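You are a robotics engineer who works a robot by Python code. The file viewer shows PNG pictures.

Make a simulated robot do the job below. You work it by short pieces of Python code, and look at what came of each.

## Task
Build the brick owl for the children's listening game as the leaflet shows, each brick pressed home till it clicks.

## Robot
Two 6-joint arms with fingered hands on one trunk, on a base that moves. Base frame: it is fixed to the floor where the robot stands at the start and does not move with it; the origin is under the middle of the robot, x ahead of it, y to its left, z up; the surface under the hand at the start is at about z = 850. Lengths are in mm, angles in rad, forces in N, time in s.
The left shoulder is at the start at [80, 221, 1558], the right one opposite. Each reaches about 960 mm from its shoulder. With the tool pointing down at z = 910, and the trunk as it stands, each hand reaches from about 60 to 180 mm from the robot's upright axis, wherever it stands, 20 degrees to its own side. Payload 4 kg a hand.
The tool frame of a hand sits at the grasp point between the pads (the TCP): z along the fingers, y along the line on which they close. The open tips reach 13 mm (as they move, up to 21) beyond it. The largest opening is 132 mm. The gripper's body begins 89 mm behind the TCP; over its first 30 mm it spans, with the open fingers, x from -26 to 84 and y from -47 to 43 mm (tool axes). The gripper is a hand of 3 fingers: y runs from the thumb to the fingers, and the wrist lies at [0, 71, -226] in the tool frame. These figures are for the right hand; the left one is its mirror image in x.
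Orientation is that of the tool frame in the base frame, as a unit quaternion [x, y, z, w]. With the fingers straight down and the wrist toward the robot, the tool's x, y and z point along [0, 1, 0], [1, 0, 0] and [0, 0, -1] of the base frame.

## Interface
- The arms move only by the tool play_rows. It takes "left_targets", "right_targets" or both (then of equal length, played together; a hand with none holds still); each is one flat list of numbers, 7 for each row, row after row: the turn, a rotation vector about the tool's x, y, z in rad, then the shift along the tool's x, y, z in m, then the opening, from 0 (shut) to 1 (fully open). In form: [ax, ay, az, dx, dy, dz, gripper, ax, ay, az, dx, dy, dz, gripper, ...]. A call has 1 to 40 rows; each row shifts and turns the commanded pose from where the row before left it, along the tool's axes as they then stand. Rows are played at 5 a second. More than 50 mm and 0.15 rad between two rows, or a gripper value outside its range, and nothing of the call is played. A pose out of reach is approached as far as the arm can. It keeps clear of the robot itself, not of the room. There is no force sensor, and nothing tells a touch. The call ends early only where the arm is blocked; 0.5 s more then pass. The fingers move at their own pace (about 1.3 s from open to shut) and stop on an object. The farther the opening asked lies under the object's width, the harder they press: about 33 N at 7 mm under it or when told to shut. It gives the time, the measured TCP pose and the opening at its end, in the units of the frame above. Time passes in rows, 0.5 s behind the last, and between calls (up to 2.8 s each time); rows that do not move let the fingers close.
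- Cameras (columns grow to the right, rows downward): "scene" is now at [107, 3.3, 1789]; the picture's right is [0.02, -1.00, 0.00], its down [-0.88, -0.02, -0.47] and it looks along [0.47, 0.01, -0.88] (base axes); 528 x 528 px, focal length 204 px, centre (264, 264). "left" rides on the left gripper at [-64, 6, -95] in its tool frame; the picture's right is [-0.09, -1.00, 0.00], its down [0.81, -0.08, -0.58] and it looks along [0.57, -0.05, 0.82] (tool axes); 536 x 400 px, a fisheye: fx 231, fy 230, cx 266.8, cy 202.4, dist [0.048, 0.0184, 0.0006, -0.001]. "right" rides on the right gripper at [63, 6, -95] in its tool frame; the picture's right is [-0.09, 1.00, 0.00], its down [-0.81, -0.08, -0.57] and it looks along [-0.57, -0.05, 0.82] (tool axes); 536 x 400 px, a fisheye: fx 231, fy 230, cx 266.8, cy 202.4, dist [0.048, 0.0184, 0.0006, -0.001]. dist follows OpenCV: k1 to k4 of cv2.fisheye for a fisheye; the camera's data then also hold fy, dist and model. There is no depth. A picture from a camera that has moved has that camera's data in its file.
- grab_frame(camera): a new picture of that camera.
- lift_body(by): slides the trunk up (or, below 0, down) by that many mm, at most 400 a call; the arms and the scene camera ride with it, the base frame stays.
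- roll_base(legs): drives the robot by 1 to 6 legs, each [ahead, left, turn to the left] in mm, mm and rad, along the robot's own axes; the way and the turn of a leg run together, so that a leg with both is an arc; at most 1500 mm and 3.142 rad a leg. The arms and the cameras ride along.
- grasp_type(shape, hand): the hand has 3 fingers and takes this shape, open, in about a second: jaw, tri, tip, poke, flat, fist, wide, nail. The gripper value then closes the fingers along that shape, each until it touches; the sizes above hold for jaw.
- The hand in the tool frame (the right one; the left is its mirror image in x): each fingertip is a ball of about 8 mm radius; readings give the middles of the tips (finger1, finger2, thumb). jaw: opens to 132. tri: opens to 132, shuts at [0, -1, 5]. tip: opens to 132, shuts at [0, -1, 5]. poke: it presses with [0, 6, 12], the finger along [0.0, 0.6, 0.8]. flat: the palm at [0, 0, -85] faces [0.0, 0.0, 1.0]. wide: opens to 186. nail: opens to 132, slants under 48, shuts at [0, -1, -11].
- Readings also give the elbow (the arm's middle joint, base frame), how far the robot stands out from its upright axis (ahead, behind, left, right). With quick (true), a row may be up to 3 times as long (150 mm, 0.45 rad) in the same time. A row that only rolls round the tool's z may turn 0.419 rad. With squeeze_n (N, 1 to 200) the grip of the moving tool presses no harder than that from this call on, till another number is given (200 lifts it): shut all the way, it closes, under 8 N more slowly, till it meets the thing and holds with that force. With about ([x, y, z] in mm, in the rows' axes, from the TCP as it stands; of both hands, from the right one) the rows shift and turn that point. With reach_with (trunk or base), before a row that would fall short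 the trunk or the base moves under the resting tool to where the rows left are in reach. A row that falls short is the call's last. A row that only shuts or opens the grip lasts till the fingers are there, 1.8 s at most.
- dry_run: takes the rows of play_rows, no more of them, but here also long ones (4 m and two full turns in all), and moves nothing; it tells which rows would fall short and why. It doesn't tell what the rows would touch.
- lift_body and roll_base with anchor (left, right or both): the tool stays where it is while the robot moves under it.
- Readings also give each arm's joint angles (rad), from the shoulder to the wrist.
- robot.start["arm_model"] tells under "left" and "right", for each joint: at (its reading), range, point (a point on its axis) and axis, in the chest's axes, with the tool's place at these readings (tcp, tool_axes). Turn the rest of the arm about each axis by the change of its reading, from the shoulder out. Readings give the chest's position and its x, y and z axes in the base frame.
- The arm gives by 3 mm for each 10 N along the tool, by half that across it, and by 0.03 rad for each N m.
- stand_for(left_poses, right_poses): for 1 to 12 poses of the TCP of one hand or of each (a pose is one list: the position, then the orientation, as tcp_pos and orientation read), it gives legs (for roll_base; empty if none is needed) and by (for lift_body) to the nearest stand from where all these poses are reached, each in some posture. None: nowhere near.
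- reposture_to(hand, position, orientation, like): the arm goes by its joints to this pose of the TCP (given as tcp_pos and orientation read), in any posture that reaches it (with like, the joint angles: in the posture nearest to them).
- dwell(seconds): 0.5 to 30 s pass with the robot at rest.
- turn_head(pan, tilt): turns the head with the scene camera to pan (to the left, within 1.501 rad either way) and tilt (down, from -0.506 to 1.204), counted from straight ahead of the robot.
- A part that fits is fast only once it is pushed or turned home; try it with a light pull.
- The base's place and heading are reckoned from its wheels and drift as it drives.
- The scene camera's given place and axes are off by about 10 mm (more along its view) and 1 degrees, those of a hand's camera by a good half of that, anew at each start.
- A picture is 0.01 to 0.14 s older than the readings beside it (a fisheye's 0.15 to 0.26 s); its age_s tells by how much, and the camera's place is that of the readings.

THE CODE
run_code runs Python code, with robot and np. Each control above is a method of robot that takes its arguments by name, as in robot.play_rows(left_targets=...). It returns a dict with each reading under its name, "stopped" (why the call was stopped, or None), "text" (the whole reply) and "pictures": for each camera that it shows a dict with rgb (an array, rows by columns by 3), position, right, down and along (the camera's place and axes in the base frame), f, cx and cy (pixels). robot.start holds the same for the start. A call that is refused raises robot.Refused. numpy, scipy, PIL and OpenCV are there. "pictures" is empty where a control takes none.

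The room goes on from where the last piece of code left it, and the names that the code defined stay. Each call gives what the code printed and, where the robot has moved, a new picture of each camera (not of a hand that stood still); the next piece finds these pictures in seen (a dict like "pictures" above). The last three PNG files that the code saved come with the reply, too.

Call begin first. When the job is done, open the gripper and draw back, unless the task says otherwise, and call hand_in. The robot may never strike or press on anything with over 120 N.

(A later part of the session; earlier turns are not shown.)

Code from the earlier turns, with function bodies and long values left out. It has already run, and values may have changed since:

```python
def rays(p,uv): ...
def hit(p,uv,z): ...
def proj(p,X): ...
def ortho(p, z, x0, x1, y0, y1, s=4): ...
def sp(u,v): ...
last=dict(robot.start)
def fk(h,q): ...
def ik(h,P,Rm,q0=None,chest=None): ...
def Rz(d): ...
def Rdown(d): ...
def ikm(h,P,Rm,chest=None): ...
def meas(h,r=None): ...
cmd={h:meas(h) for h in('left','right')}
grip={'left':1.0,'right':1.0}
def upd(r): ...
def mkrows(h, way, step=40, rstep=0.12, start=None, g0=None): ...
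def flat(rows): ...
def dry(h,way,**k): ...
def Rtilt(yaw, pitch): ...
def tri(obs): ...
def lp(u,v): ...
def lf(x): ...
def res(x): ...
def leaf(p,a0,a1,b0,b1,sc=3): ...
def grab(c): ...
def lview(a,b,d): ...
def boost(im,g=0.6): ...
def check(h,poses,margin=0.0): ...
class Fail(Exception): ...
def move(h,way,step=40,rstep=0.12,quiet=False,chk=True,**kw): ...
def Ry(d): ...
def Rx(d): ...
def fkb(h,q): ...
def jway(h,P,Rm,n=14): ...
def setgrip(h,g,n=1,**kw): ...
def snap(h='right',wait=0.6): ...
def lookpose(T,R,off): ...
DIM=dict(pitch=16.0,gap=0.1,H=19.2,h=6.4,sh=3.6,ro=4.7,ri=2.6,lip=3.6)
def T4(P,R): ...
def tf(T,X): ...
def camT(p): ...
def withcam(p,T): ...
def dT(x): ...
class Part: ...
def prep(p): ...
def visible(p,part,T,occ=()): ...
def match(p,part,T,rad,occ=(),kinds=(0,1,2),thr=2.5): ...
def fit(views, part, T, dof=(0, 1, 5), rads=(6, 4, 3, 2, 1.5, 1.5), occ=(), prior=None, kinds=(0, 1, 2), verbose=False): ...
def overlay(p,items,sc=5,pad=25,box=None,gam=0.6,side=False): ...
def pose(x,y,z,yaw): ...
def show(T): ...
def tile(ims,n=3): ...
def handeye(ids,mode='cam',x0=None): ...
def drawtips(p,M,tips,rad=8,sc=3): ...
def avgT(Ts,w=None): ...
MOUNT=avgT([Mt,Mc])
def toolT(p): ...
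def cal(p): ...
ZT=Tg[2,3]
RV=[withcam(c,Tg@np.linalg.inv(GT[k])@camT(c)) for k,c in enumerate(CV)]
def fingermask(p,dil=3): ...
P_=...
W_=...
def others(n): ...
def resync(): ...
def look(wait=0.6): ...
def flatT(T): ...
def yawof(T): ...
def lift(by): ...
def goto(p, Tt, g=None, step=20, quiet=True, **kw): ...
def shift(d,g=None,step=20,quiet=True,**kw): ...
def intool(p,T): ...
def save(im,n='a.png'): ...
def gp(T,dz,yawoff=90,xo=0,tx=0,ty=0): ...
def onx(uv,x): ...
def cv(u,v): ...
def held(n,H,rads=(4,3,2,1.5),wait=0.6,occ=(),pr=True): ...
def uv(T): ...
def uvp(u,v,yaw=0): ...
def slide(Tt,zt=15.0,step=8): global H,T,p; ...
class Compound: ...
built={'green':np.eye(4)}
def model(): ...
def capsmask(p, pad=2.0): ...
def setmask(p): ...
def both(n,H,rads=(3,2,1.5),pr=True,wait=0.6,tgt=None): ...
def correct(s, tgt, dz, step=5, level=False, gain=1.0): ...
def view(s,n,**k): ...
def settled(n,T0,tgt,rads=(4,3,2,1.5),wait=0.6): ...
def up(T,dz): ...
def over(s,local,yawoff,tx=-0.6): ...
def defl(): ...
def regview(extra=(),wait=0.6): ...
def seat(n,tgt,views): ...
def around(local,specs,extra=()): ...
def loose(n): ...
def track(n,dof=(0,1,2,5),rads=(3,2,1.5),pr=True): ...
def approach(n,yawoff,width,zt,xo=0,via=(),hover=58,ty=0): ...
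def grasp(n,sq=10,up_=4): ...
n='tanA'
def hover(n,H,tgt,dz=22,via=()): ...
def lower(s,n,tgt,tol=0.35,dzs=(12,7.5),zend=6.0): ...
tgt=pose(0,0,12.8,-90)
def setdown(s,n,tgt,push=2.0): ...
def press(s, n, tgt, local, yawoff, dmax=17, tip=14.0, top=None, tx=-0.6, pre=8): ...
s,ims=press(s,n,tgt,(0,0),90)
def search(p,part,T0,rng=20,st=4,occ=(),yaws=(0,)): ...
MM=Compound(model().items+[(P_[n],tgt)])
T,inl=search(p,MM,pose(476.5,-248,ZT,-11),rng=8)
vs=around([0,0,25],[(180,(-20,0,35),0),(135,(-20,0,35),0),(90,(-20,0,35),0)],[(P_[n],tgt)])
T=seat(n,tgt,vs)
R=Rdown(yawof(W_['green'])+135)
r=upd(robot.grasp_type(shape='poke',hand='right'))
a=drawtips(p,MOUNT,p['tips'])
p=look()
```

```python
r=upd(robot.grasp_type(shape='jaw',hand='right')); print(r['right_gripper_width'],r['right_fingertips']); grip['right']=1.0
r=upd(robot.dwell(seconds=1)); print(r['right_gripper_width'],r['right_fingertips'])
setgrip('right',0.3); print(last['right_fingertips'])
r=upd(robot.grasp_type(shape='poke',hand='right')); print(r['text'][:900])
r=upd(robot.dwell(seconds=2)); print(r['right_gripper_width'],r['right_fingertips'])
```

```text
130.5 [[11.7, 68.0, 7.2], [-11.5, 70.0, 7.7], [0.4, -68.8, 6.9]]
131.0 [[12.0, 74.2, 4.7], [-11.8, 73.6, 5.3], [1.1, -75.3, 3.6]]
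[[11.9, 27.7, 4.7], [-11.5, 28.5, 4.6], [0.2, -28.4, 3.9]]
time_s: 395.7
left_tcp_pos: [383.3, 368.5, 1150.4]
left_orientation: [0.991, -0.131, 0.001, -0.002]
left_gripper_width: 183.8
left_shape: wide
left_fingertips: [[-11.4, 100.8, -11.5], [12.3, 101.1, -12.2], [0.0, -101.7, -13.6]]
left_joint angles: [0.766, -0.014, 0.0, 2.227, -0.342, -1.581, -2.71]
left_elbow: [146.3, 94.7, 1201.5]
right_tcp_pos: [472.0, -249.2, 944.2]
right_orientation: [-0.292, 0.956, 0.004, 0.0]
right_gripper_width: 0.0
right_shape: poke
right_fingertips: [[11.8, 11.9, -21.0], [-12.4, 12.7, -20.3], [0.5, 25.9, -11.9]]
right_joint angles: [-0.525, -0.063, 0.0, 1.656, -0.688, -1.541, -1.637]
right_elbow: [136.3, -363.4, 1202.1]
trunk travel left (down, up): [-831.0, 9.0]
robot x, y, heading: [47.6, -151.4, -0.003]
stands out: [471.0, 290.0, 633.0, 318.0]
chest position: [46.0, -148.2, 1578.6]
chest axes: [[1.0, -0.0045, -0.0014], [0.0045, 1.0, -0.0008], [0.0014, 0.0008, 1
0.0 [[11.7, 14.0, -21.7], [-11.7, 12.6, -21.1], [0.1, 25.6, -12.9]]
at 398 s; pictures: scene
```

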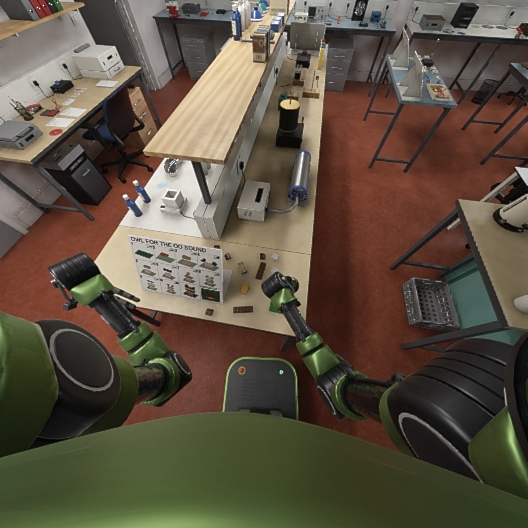

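```python
r=upd(robot.grasp_type(shape='jaw',hand='right')); grip['right']=1.0; upd(robot.dwell(seconds=1))
def t_(P,yaw,ty,by,dz,bx=47):
    q,e=ikm('right',P,Rdown(yaw)@Ry(ty),np.array([bx,by,1558+dz])); return q,round(e,1)
for by in(-150,0,100,200):
  for dz in(25,-40):
    print('s4',by,dz,[t_([422,104,z],81,12,by,dz) for z in(866,910)])
for by in(-150,-220):
  for dz in(20,-50):
    print('L',by,dz,t_([483,-203,880],168.7,12,by,dz),'R',t_([464,-295,880],168.7,-12,by,dz),'s1',t_([744,-139,866],184,-12,by,dz),t_([744,-139,910],184,-12,by,dz))
```

```text
s4 -150 25 [(array([-0.99,  0.79,  0.  ,  0.21, -0.12, -1.49, -0.43]), np.float64(64.6)), (array([-0.99,  0.84,  0.  ,  0.21, -0.12, -1.6 , -0.45]), np.float64(46.0))]
s4 -150 -40 [(array([-0.99,  0.87,  0.  ,  0.21, -0.12, -1.66, -0.46]), np.float64(37.8)), (array([-0.99,  0.92,  0.  ,  0.21, -0.12, -1.77, -0.48]), np.float64(21.9))]
s4 0 25 [(array([-0.83,  0.71,  0.  ,  0.21, -0.22, -1.61, -0.59]), np.float64(3.0)), (array([-0.83,  0.51,  0.  ,  0.74, -0.24, -1.93, -0.67]), np.float64(0.0))]
s4 0 -40 [(array([-0.83,  0.48,  0.  ,  0.84, -0.25, -2.01, -0.69]), np.float64(3.0)), (array([-0.82,  0.61,  0.  ,  0.67, -0.25, -2.01, -0.74]), np.float64(37.3))]
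s4 100 25 [(array([-0.68,  0.31,  0.  ,  0.91, -0.33, -1.87, -0.8 ]), np.float64(0.0)), (array([-0.68,  0.25,  0.  ,  1.13,  2.79,  2.01,  2.28]), np.float64(4.1))]
s4 100 -40 [(array([-0.67,  0.22,  0.  ,  1.22,  2.78,  2.01,  2.23]), np.float64(19.0)), (array([-0.66,  0.13,  0.  ,  1.44,  2.76,  2.01,  2.16]), np.float64(47.0))]
s4 200 25 [(array([-0.49,  0.13,  0.  ,  1.16, -0.45, -1.86, -1.01]), np.float64(0.0)), (array([-0.49,  0.09,  0.  ,  1.35, -0.48, -1.99, -1.08]), np.float64(0.0))]
s4 200 -40 [(array([-0.48,  0.06,  0.  ,  1.44,  2.66,  2.01,  2.02]), np.float64(9.5)), (array([-0.46, -0.01,  0.  ,  1.63,  2.64,  2.01,  1.94]), np.float64(33.2))]
L -150 20 (array([-0.66,  0.03,  0.  ,  1.34, -0.72, -1.11, -2.13]), np.float64(0.0)) R (array([-0.18, -0.26,  0.  ,  1.63, -0.14, -0.65, -2.62]), np.float64(0.0)) s1 (array([-0.33,  0.75,  0.  ,  0.21, -0.17, -0.16, -2.64]), np.float64(37.6)) (array([-0.32,  0.81,  0.  ,  0.21, -0.04, -0.26, -2.77]), np.float64(13.0))
L -150 -50 (array([-0.66, -0.01,  0.  ,  1.59, -0.66, -1.27, -2.27]), np.float64(0.0)) R (array([-0.18, -0.3 ,  0.  ,  1.87, -0.11, -0.85, -2.66]), np.float64(0.0)) s1 (array([-0.32,  0.82,  0.  ,  0.26, -0.01, -0.36, -2.81]), np.float64(0.0)) (array([-0.32,  0.64,  0.  ,  0.74, -0.  , -0.66, -2.82]), np.float64(0.0))
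L -220 20 (array([-0.79,  0.17,  0.  ,  1.17, -0.74, -1.17, -2.  ]), np.float64(0.0)) R (array([-0.42, -0.21,  0.  ,  1.58, -0.37, -0.72, -2.26]), np.float64(0.0)) s1 (array([-0.44,  0.76,  0.  ,  0.21, -0.61, -0.17, -2.12]), np.float64(55.3)) (array([-0.43,  0.82,  0.  ,  0.21, -0.36, -0.25, -2.38]), np.float64(30.5))
L -220 -50 (array([-0.79,  0.12,  0.  ,  1.44, -0.69, -1.34, -2.15]), np.float64(0.0)) R (array([-0.42, -0.25,  0.  ,  1.82, -0.3 , -0.91, -2.35]), np.float64(0.0)) s1 (array([-0.43,  0.85,  0.  ,  0.21, -0.27, -0.31, -2.47]), np.float64(17.2)) (array([-0.43,  0.82,  0.  ,  0.41, -0.15, -0.52, -2.6 ]), np.float64(0.0))
at 400 s; pictures: scene, right
```

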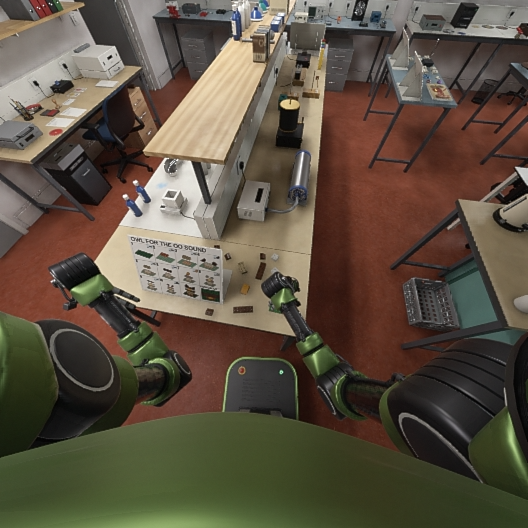

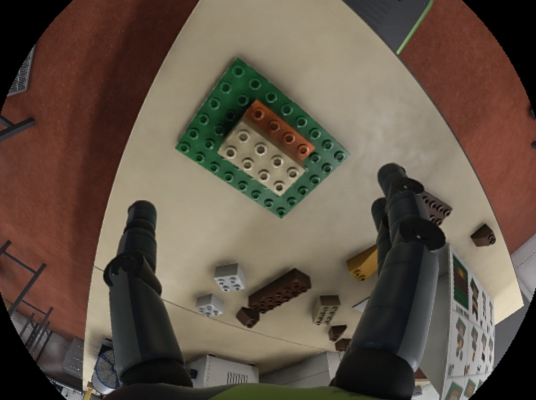

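```python
move('right',[([600,-200,1040],Rdown(160),44/132)])
lift(-95)
n='s1'
for k in W_:
    if k not in built: W_[k][2,3]=ZT
G_=gp(W_[n],65,270,0,-0.6,0)
move('right',[(G_[:3,3],G_[:3,:3])])
p=look()
for k in('s1','bar','w2','w1'):
    T,i=fit([p],P_[k],W_[k],dof=(0,1,2,5),rads=(5,4,3,2,1.5),occ=loose(k),prior=[20,20,1,1,1,30]); print(k,show(T),i['inl'],i['n'])
    if i['inl']>0.7: W_[k]=T
save(overlay(p,[(P_[k],W_[k]) for k in('s1','bar','w2')],side=True,sc=4))
```

```text
right t 401.4 pos [ 601.6 -200.2 1039.9] err [ 1.6 -0.2 -0.1] rot err(deg) [0.51 0.08 0.46] w 43.2
chest [47.1, -147.8, 1485.4]
right t 405.0 pos [ 745.7 -137.8  912. ] err [ 2.03  0.09 -2.43] rot err(deg) [-0.23  0.28 -0.04] w 43.5
s1 xyz [ 740.98 -137.85  850.27] yaw -85.59 pitch 0.00 roll 0.00 0.68 160
bar xyz [ 649.36 -131.83  849.51] yaw -14.71 pitch 0.00 roll 0.00 0.83 408
w2 xyz [ 735.7  -206.01  850.27] yaw 56.16 pitch 0.00 roll 0.00 1.01 164
w1 xyz [ 648.42 -205.56  849.59] yaw 43.03 pitch 0.00 roll 0.00 0.97 232
at 406 s; pictures: scene, right, left, a.png
```

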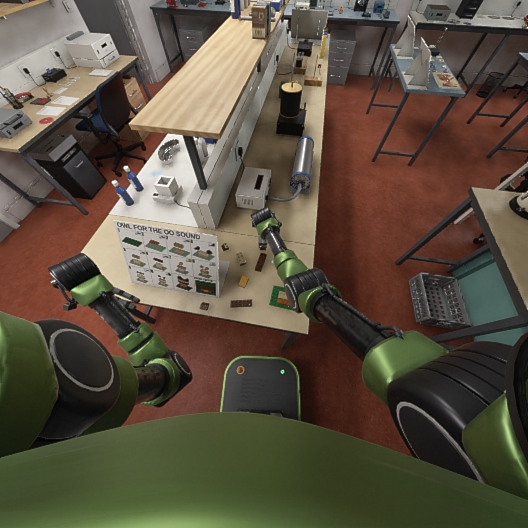

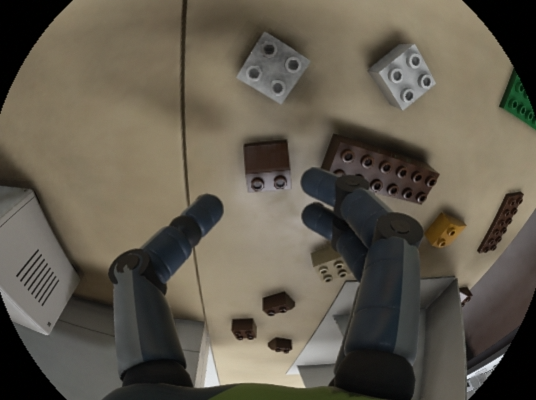

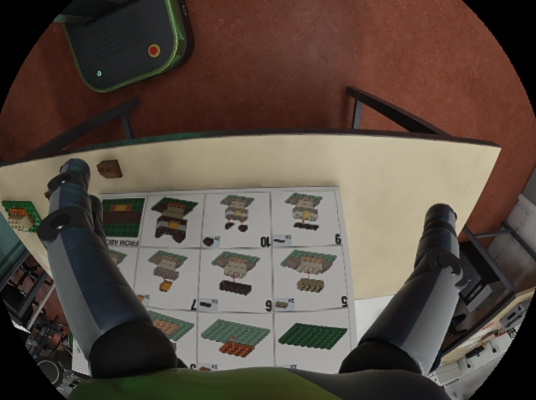

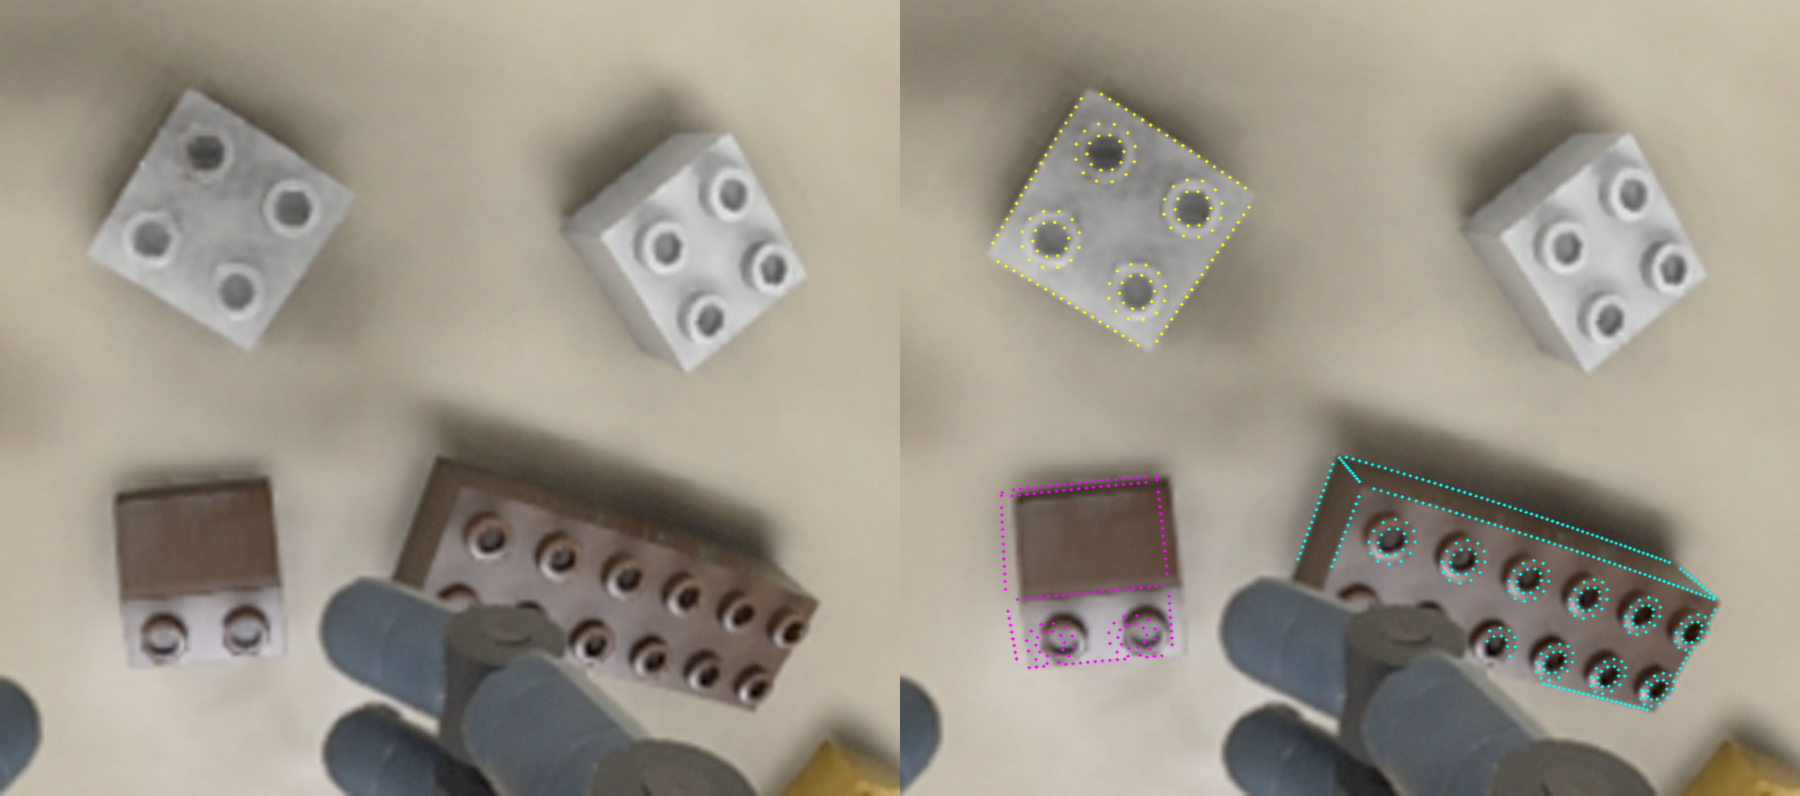

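```python
W_['s1']=pose(740.98,-137.85,ZT,-85.6)
for lip in(3,3.6,4.2,4.8,5.5,6.4):
    D=dict(DIM); D['lip']=lip
    a=fit([RV[k] for k in(1,2,7,10,11)],Part(3,2,'slope',D),pose(543.6,-55.97,849.43,158.78),rads=(2,1.5),kinds=(0,))[1]
    b=fit([p],Part(2,2,'slope',D),W_['s1'],rads=(2,1.5),kinds=(0,))[1]
    print(lip,a['med'],a['inl'],b['med'],b['inl'])
G_=gp(W_[n],50,270,-1,-0.6,-12)
move('right',[(G_[:3,3],G_[:3,:3],35/132)])
p,T=track(n)
save(overlay(p,[(P_[n],T)],side=True,sc=7))
```

```text
3 0.28 0.63 0.393 0.61
3.6 0.273 0.64 0.363 0.62
4.2 0.268 0.68 0.411 0.63
4.8 0.273 0.71 0.396 0.73
5.5 0.234 0.76 0.328 0.75
6.4 0.195 0.8 0.252 0.79
right t 406.5 pos [ 741.9 -136.9  898.3] err [ 1.   -0.05 -1.13] rot err(deg) [-0.03  0.03 -0.34] w 34.1
s1 cmd z 899.4 xyz [ 740.75 -138.41  849.34] yaw -86.06 pitch 0.00 roll 0.00 in tool [11.03  0.59 46.41] 0.224 0.81 154 w 34.5
at 407 s; pictures: scene, right, a.png
```

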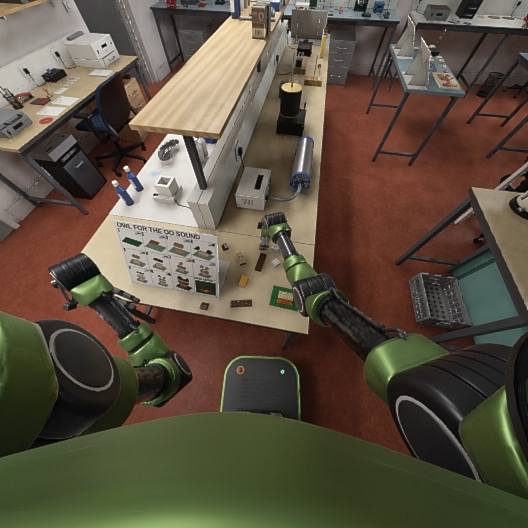

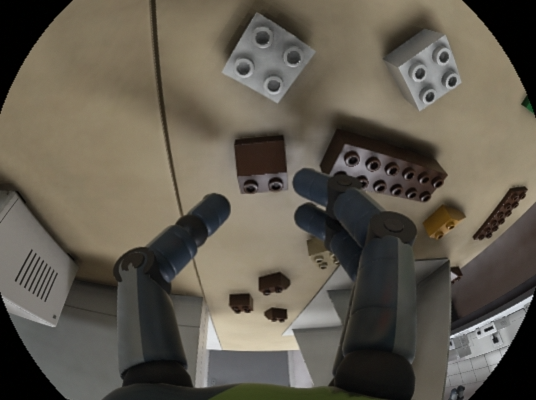

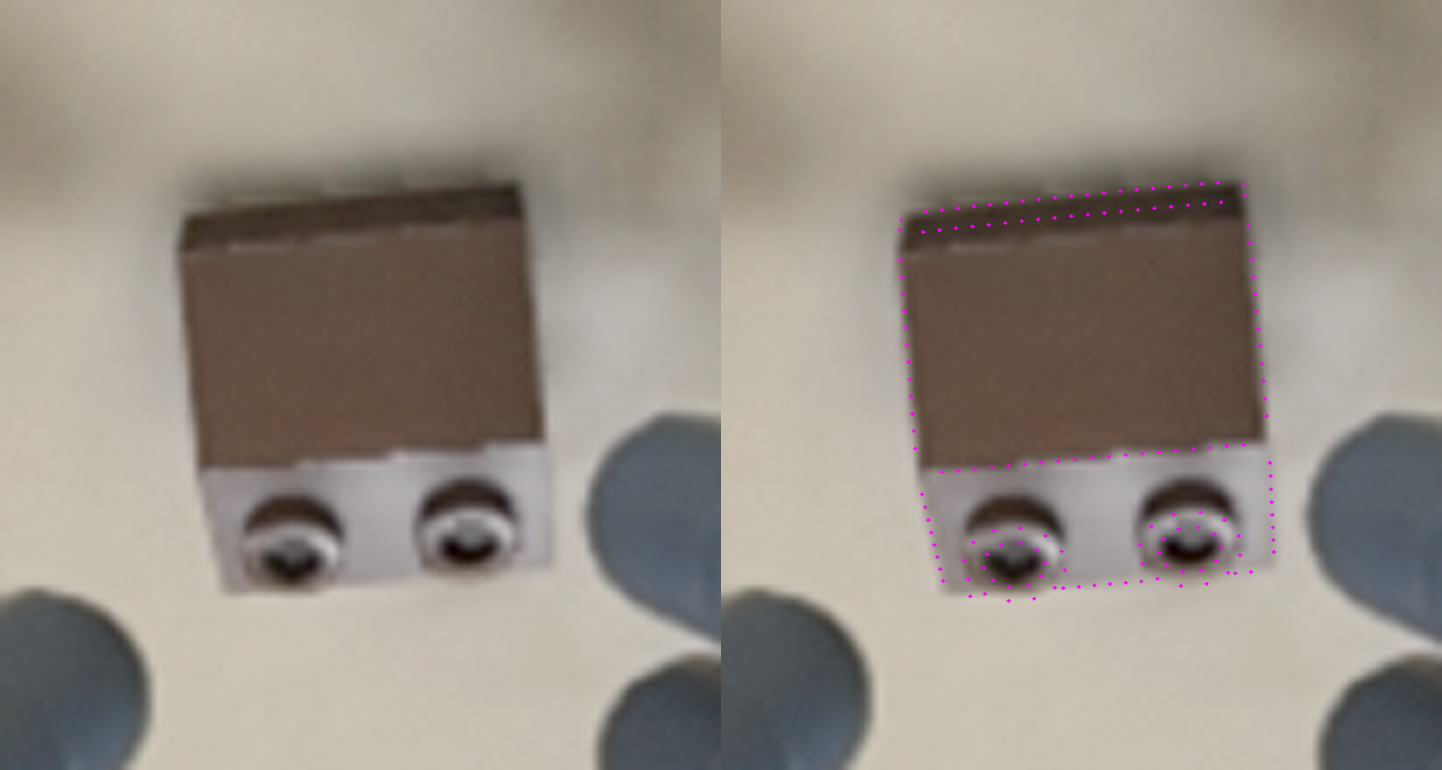

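```python
for lip in(5.8,6.4,7,7.6):
    D=dict(DIM); D['lip']=lip
    b=fit([p],Part(2,2,'slope',D),W_['s1'],rads=(2,1.5),kinds=(0,))[1]; print(lip,b['med'],b['inl'])
DIM['lip']=6.4
P_['beak']=Part(3,2,'slope')
for k in('s1','s2','s3','s4'): P_[k]=Part(2,2,'slope')
p,T=track(n)
for z,st in((36,5),(26,3),(19.0,2)):
    goto(p,gp(T,z,270,-0.7,-0.6,-12),step=st); p,T=track(n)
def tipsin(p,T):
    X=tf(np.linalg.inv(T)@p['tool'],np.array([[12,24,5.2],[-12,24,5.2],[0,-24,4.2]])); X[:,0]+=P_[n].a; return X
print(tipsin(p,T))
Tb_,i=fit([p],P_['bar'],W_['bar'],dof=(0,1,2,5),rads=(3,2,1.5)); print(show(Tb_),i['inl'])
save(overlay(p,[(P_[n],T)],side=True,sc=5,pad=50))
```

```text
5.8 0.233 0.95
6.4 0.225 0.97
7 0.279 0.91
7.6 0.287 0.78
s1 cmd z 899.4 xyz [ 740.79 -138.17  848.95] yaw -86.23 pitch 0.00 roll 0.00 in tool [11.08  0.59 46.85] 0.198 0.95 152 w 34.5
s1 cmd z 887.3 xyz [ 741.55 -138.13  849.32] yaw -86.12 pitch 0.00 roll 0.00 in tool [ 8.39 -1.13 34.84] 0.208 0.95 150 w 34.5
s1 cmd z 877.5 xyz [ 741.99 -138.56  848.91] yaw -86.37 pitch 0.00 roll 0.00 in tool [ 6.3  -0.86 25.85] 0.21 0.95 149 w 34.5
s1 cmd z 869.9 xyz [ 741.72 -137.34  849.45] yaw -86.22 pitch 0.00 roll 0.00 in tool [ 3.67  0.62 19.3 ] 0.203 0.94 136 w 34.5
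[[ 26.88 -23.24  12.34]
 [  3.43 -23.1   17.45]
 [ 15.51  24.84  15.18]]
xyz [ 649.87 -131.62  849.61] yaw -14.63 pitch 0.00 roll 0.00 0.87
at 413 s; pictures: scene, right, a.png
```

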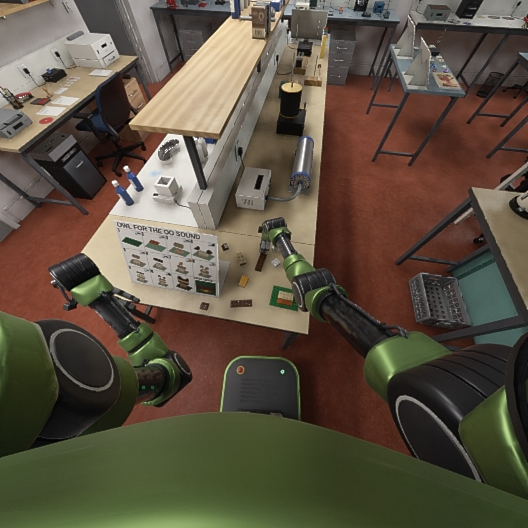

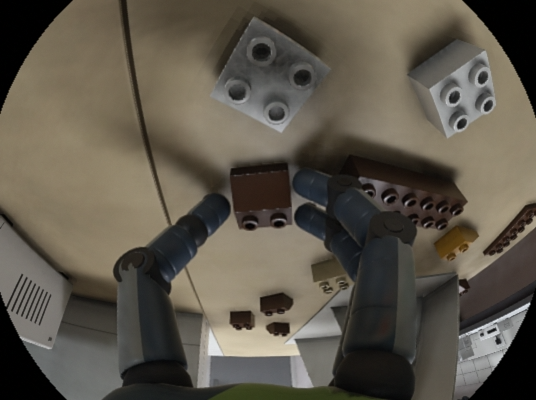

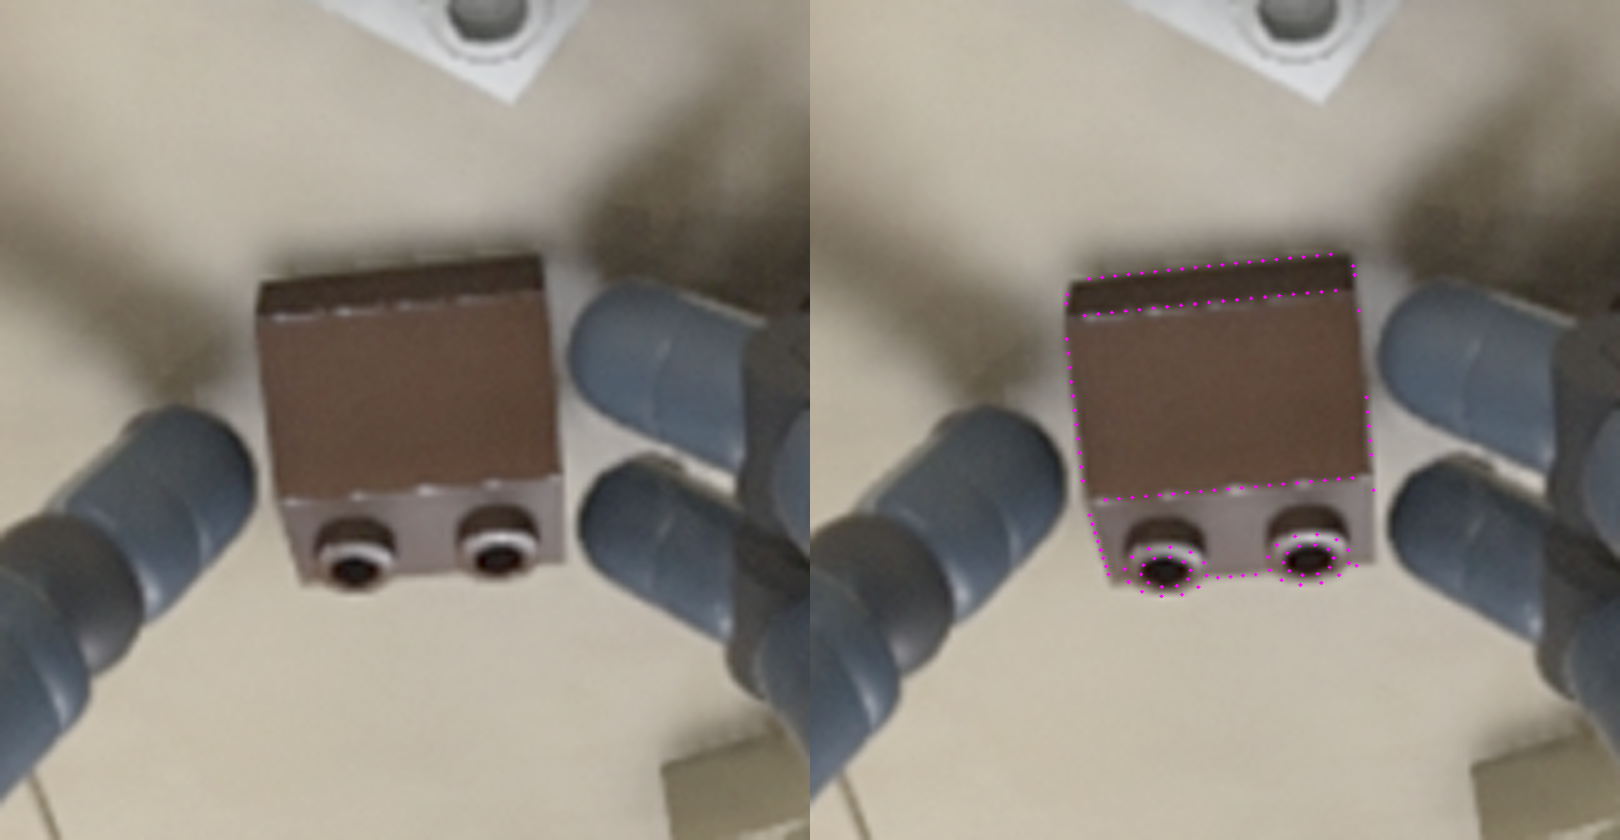

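```python
goto(p,gp(T,18.5,270,-0.9,-0.6,-12),step=2); p,T=track(n); print(tipsin(p,T))
p,T,H=grasp(n,sq=6); print(tipsin(p,p['tool']@H))
save(overlay(p,[(P_[n],T)],side=True,sc=5,pad=50))
```

```text
s1 cmd z 868.7 xyz [ 741.7  -138.21  849.61] yaw -86.07 pitch 0.00 roll 0.00 in tool [ 4.43 -0.64 17.52] 0.229 0.91 143 w 34.7
[[ 25.67 -24.62  10.61]
 [  2.21 -24.46  15.68]
 [ 14.41  23.46  13.79]]
s1 cmd z 868.7 xyz [ 740.05 -138.33  850.02] yaw -85.42 pitch 0.00 roll 0.00 in tool [ 4.26  0.93 17.14] 0.236 0.9 118 w 28.7
t 417.1 xyz [ 739.56 -138.09  852.9 ] yaw -87.09 pitch 0.10 roll 1.90 in tool [ 4.09  0.41 17.46] 0.208 0.79 w 28.6
[[ 25.49 -23.17  10.2 ]
 [  2.04 -22.74  15.26]
 [ 14.79  25.04  13.38]]
at 417 s; pictures: scene, right, a.png
```

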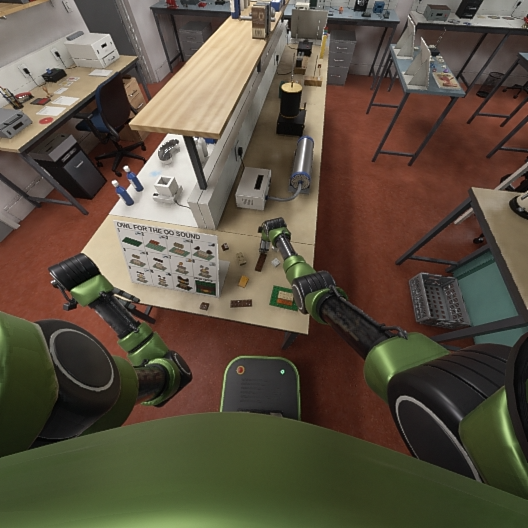

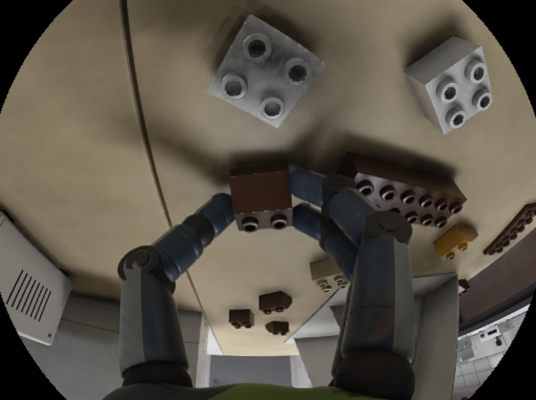

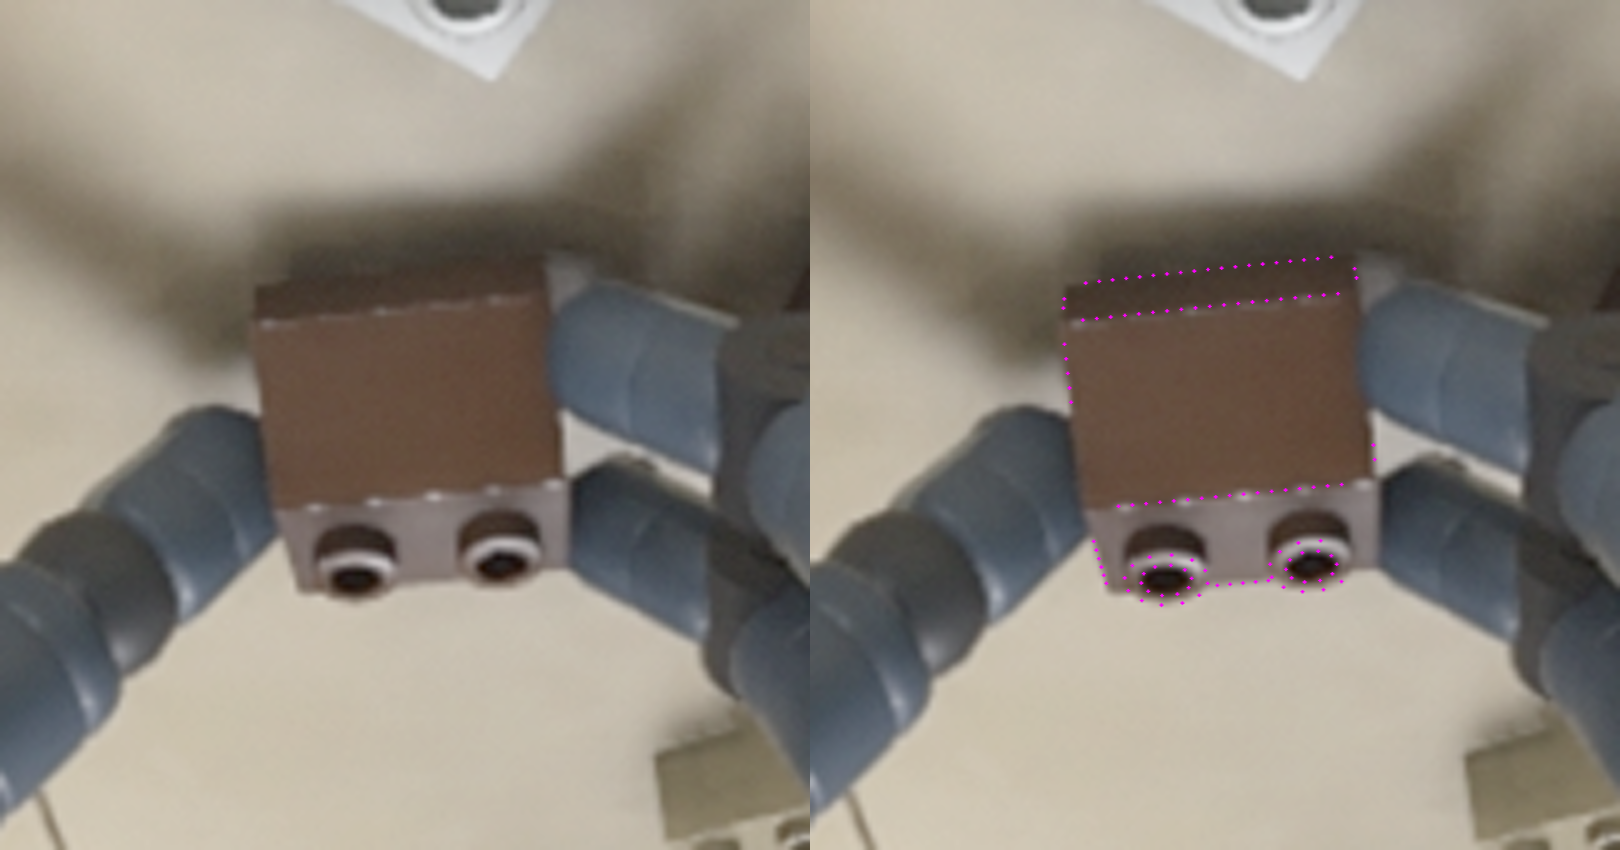

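```python
def both(n,H,rads=(3,2,1.5),pr=True,wait=0.6,tgt=None,hdof=(0,1,2,5)):
    p=look(wait); M=model(); Th=p['tool']@H
    Tb,ib=fit([p],M,W_['green'],dof=(0,1,2,5),rads=(4,)+tuple(rads),occ=[(P_[n],Th)])
    Tb6,ib=fit([p],M,Tb,dof=range(6),rads=(1.5,),occ=[(P_[n],Th)],prior=[9,9,9,.15,.15,9])
    Th,ih=fit([p],P_[n],Th,dof=hdof,rads=rads,occ=[(M,Tb6)],prior=[3,3,1,.5,.5,9])
    rel=np.linalg.inv(Tb6)@Th
    err=T4(rel[:3,3]-tgt[:3,3],rel[:3,:3]@tgt[:3,:3].T)
    if pr: print('cmdz %.1f'%cmd['right'][0][2],'err',show(err),'| base',Tb[:3,3],'%.2f'%yawof(Tb),ib['inl'],ib['n'],'| H',intool(p,Th)[:3,3],ih['inl'],ih['n'])
    s=dict(p=p,Tb=Tb6,Th=Th,H=intool(p,Th),rel=rel,err=err,M=M,ib=ib,ih=ih)
    if ib['inl']<0.62 or ih['inl']<0.6: save(view(s,n)); raise Fail('poor fit')
    W_['green']=flatT(Tb)
    return s
def correct(s,tgt,dz,step=5,level=False,gain=1.0,off=(0,0)):
    e=s['err']; d=s['Tb'][:3,:3]@(np.array([off[0],off[1],dz])-e[:3,3]); d[:2]*=gain
    Rc=s['Tb'][:3,:3]@e[:3,:3].T@s['Tb'][:3,:3].T if level else Rz(-yawof(e)*gain)
    P,R=cmd['right']; c=s['Th'][:3,3]-s['p']['tool'][:3,3]
    move('right',[(P+d+c-Rc@c,Rc@R)],step=step,rstep=0.05,quiet=True)
tgt=pose(0,-48,6.4,-90)
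shift([2,0,12],step=4); shift([0,0,50],step=10)
s=hover(n,H,pose(0,-3,0,0)@tgt,dz=40)
s=both(n,s['H'],tgt=tgt)
for dz in(30,16):
    correct(s,tgt,dz,step=4,off=(0,-2.2)); s=both(n,s['H'],tgt=tgt)
save(view(s,n,box=[150,100,380,330]))
```

```text
cmdz 913.3 err xyz [ 2.69  0.56 38.81] yaw -0.24 pitch 0.05 roll -0.02 | base [ 473.03 -248.97  849.09] -11.34 0.85 655 | H [ 4.38  0.19 17.39] 0.69 123
cmdz 913.3 err xyz [ 2.88 -2.35 38.83] yaw -0.36 pitch 0.01 roll -0.07 | base [ 472.88 -249.03  849.24] -11.35 0.83 661 | H [ 4.39  0.16 17.36] 0.8 123
cmdz 904.5 err xyz [-0.27 -3.43 30.75] yaw -0.42 pitch 0.06 roll -0.05 | base [ 473.47 -249.21  848.74] -11.29 0.84 669 | H [ 4.44  0.12 17.25] 0.84 123
cmdz 889.7 err xyz [-0.44 -3.31 16.08] yaw 0.07 pitch 0.11 roll -0.17 | base [ 473.34 -248.89  849.34] -11.21 0.8 771 | H [ 4.9   0.15 16.72] 0.76 122
at 428 s; pictures: scene, right, a.png
```

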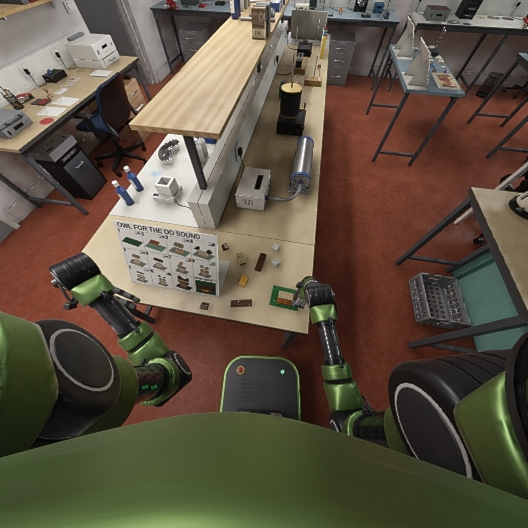

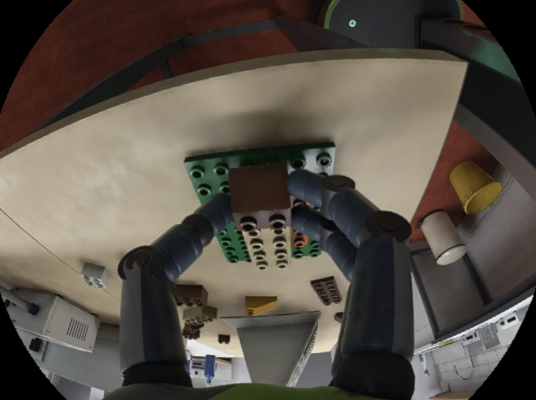

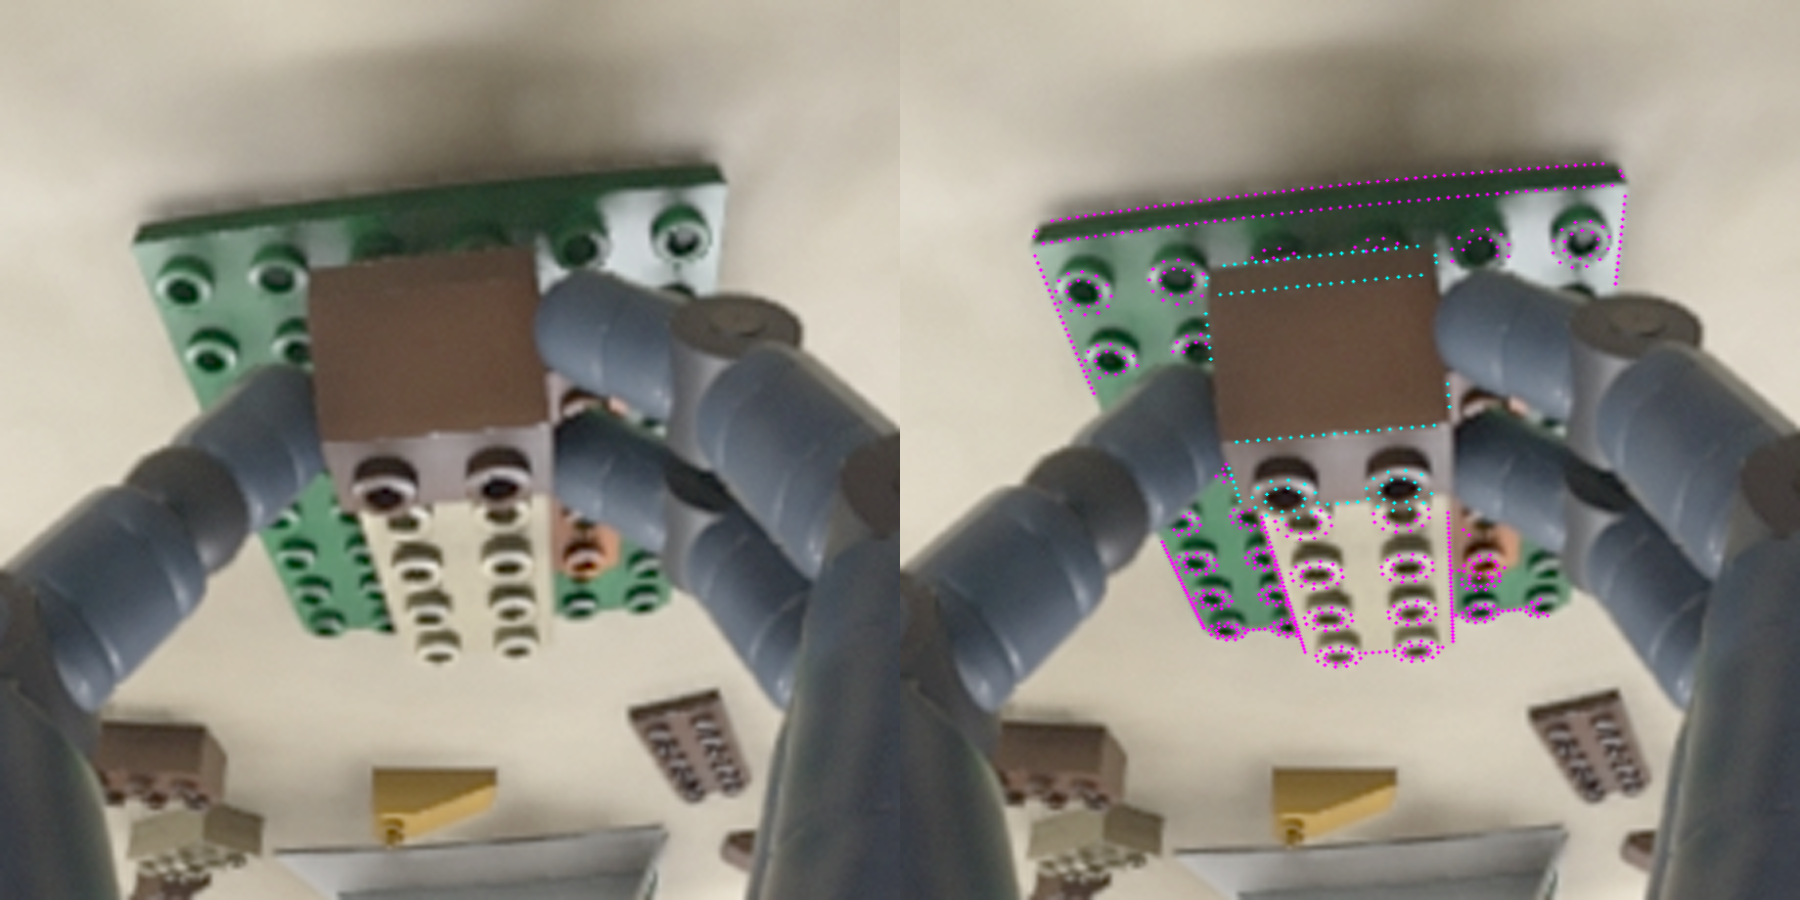

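```python
H0=H.copy(); H0[:3,3]=[4.35,0.2,17.35]
def B(): return both(n,H0,tgt=tgt,hdof=(0,1,5))
s=B()
correct(s,tgt,9,step=3,off=(0,-1.8)); s=B()
for k in range(5):
    correct(s,tgt,7,step=2,off=(0,-0.1),gain=0.7); s=B()
    if np.abs(s['err'][:2,3]).max()<0.45: break
save(view(s,n,box=[150,100,380,330]))
```

```text
cmdz 889.7 err xyz [-0.39 -2.77 15.55] yaw -0.14 pitch 0.11 roll -0.18 | base [ 473.26 -248.91  849.45] -11.18 0.81 773 | H [ 4.51  0.13 17.32] 0.8 123
cmdz 883.2 err xyz [-0.65 -0.65  8.78] yaw -0.50 pitch 0.05 roll -0.05 | base [ 473.04 -248.88  849.65] -11.17 0.82 786 | H [ 4.48  0.18 17.32] 0.84 122
cmdz 881.4 err xyz [0.26 0.04 7.27] yaw 0.10 pitch 0.11 roll -0.15 | base [ 472.56 -249.43  849.69] -11.23 0.82 791 | H [ 4.41  0.07 17.34] 0.85 122
at 431 s; pictures: scene, right, a.png
```

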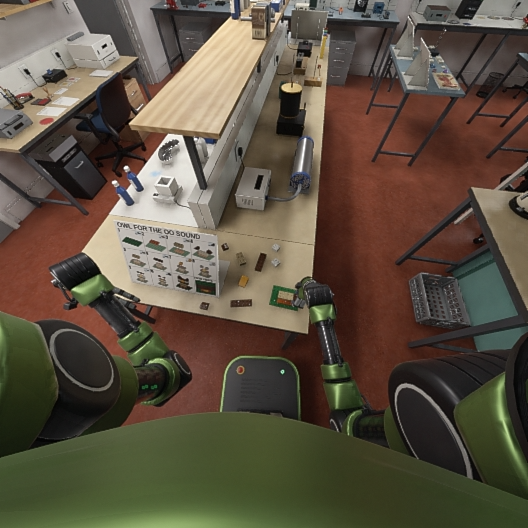

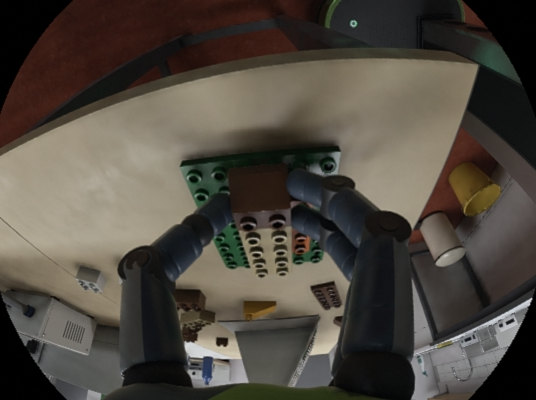

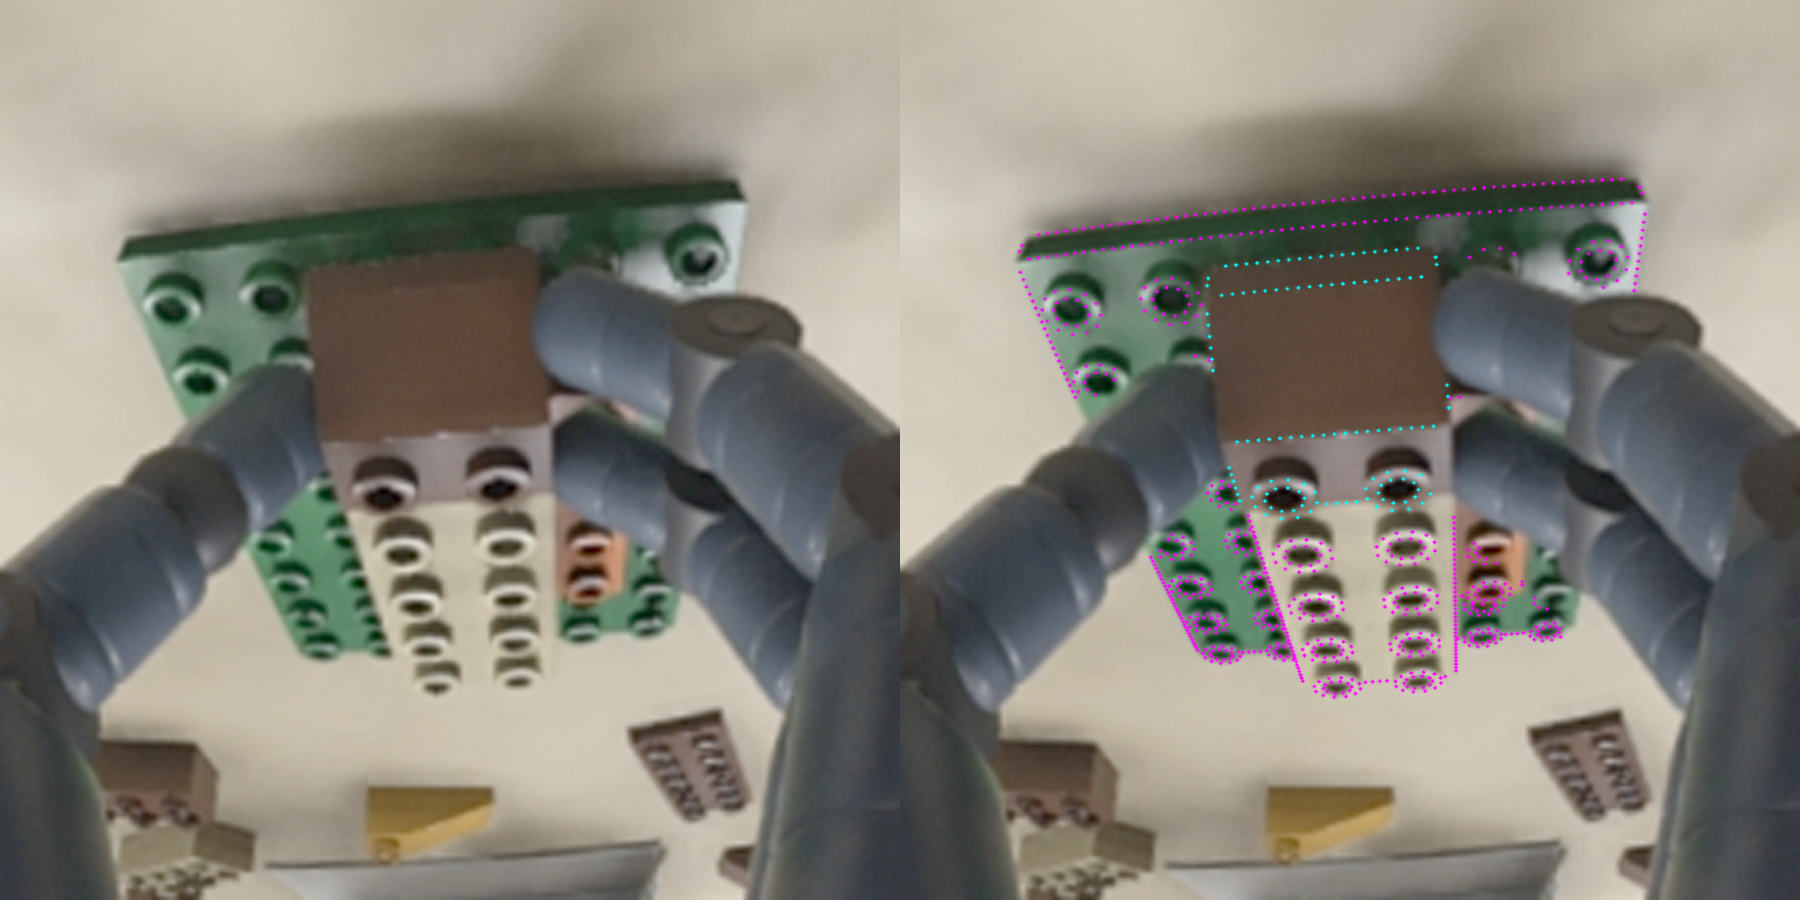

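```python
shift([0,0,-2],step=1); s=B()
shift([0,0,-1.3],step=1); s=B()
shift([0,0,-0.9],step=1); s=B(); print(defl())
def settled(n,T0,tgt,rads=(4,3,2,1.5),wait=0.6,dof=range(6),prior=(9,9,9,3,3,9)):
    p=look(wait); M=model()
    Th=W_['green']@T0
    Tb,ib=fit([p],M,W_['green'],dof=(0,1,2,5),rads=(4,3,2,1.5),occ=[(P_[n],Th)])
    Tb6,ib=fit([p],M,Tb,dof=range(6),rads=(1.5,),occ=[(P_[n],Tb@T0)],prior=[9,9,9,.15,.15,9])
    Th,ih=fit([p],P_[n],Tb6@T0,dof=dof,rads=rads,occ=[(M,Tb6)],prior=list(prior))
    rel=np.linalg.inv(Tb6)@Th; err=T4(rel[:3,3]-tgt[:3,3],rel[:3,:3]@tgt[:3,:3].T)
    print('cmdz %.1f'%cmd['right'][0][2],'err',show(err),'| base',Tb[:3,3],'%.2f'%yawof(Tb),ib['inl'],'| H',intool(p,Th)[:3,3],ih['inl'],ih['n'])
    s=dict(p=p,Tb=Tb6,Th=Th,H=intool(p,Th),rel=rel,err=err,M=M,ib=ib,ih=ih)
    if ib['inl']<0.62: save(view(s,n)); raise Fail('poor base fit')
    W_['green']=flatT(Tb)
    return s
if np.abs(s['err'][:2,3]).max()<0.8:
    setgrip('right',35/132)
    s=settled(n,up(tgt,4),tgt,dof=(0,1,5))
    shift([0,0,45],step=6)
    s=settled(n,up(tgt,4),tgt,dof=(0,1,5))
save(view(s,n,box=[150,60,380,290]))
```

```text
cmdz 879.4 err xyz [ 0.48 -0.06  5.06] yaw 0.10 pitch 0.09 roll -0.13 | base [ 473.05 -249.29  850.12] -11.20 0.8 806 | H [ 4.45 -0.06 17.33] 0.81 121
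cmdz 878.1 err xyz [0.4  0.29 3.49] yaw 0.66 pitch 0.09 roll -0.13 | base [ 472.51 -249.1   849.35] -11.19 0.83 808 | H [ 4.39 -0.14 17.34] 0.83 122
cmdz 877.2 err xyz [0.14 0.35 3.27] yaw 0.42 pitch 0.18 roll -0.05 | base [ 472.84 -249.58  849.33] -11.19 0.83 813 | H [ 4.32 -0.15 17.35] 0.82 123
-0.37697214435161186
cmdz 877.2 err xyz [ 0.15 -0.29  4.  ] yaw -0.42 pitch 0.00 roll 0.00 | base [ 473.78 -249.09  849.72] -11.10 0.84 | H [ 4.57 -0.08 16.56] 0.89 135
cmdz 922.2 err xyz [ 0.22 -0.06  4.  ] yaw -0.36 pitch 0.00 roll 0.00 | base [ 473.47 -249.15  848.74] -11.27 0.78 | H [13.52  0.29 60.92] 0.85 153
at 439 s; pictures: scene, right, a.png
```

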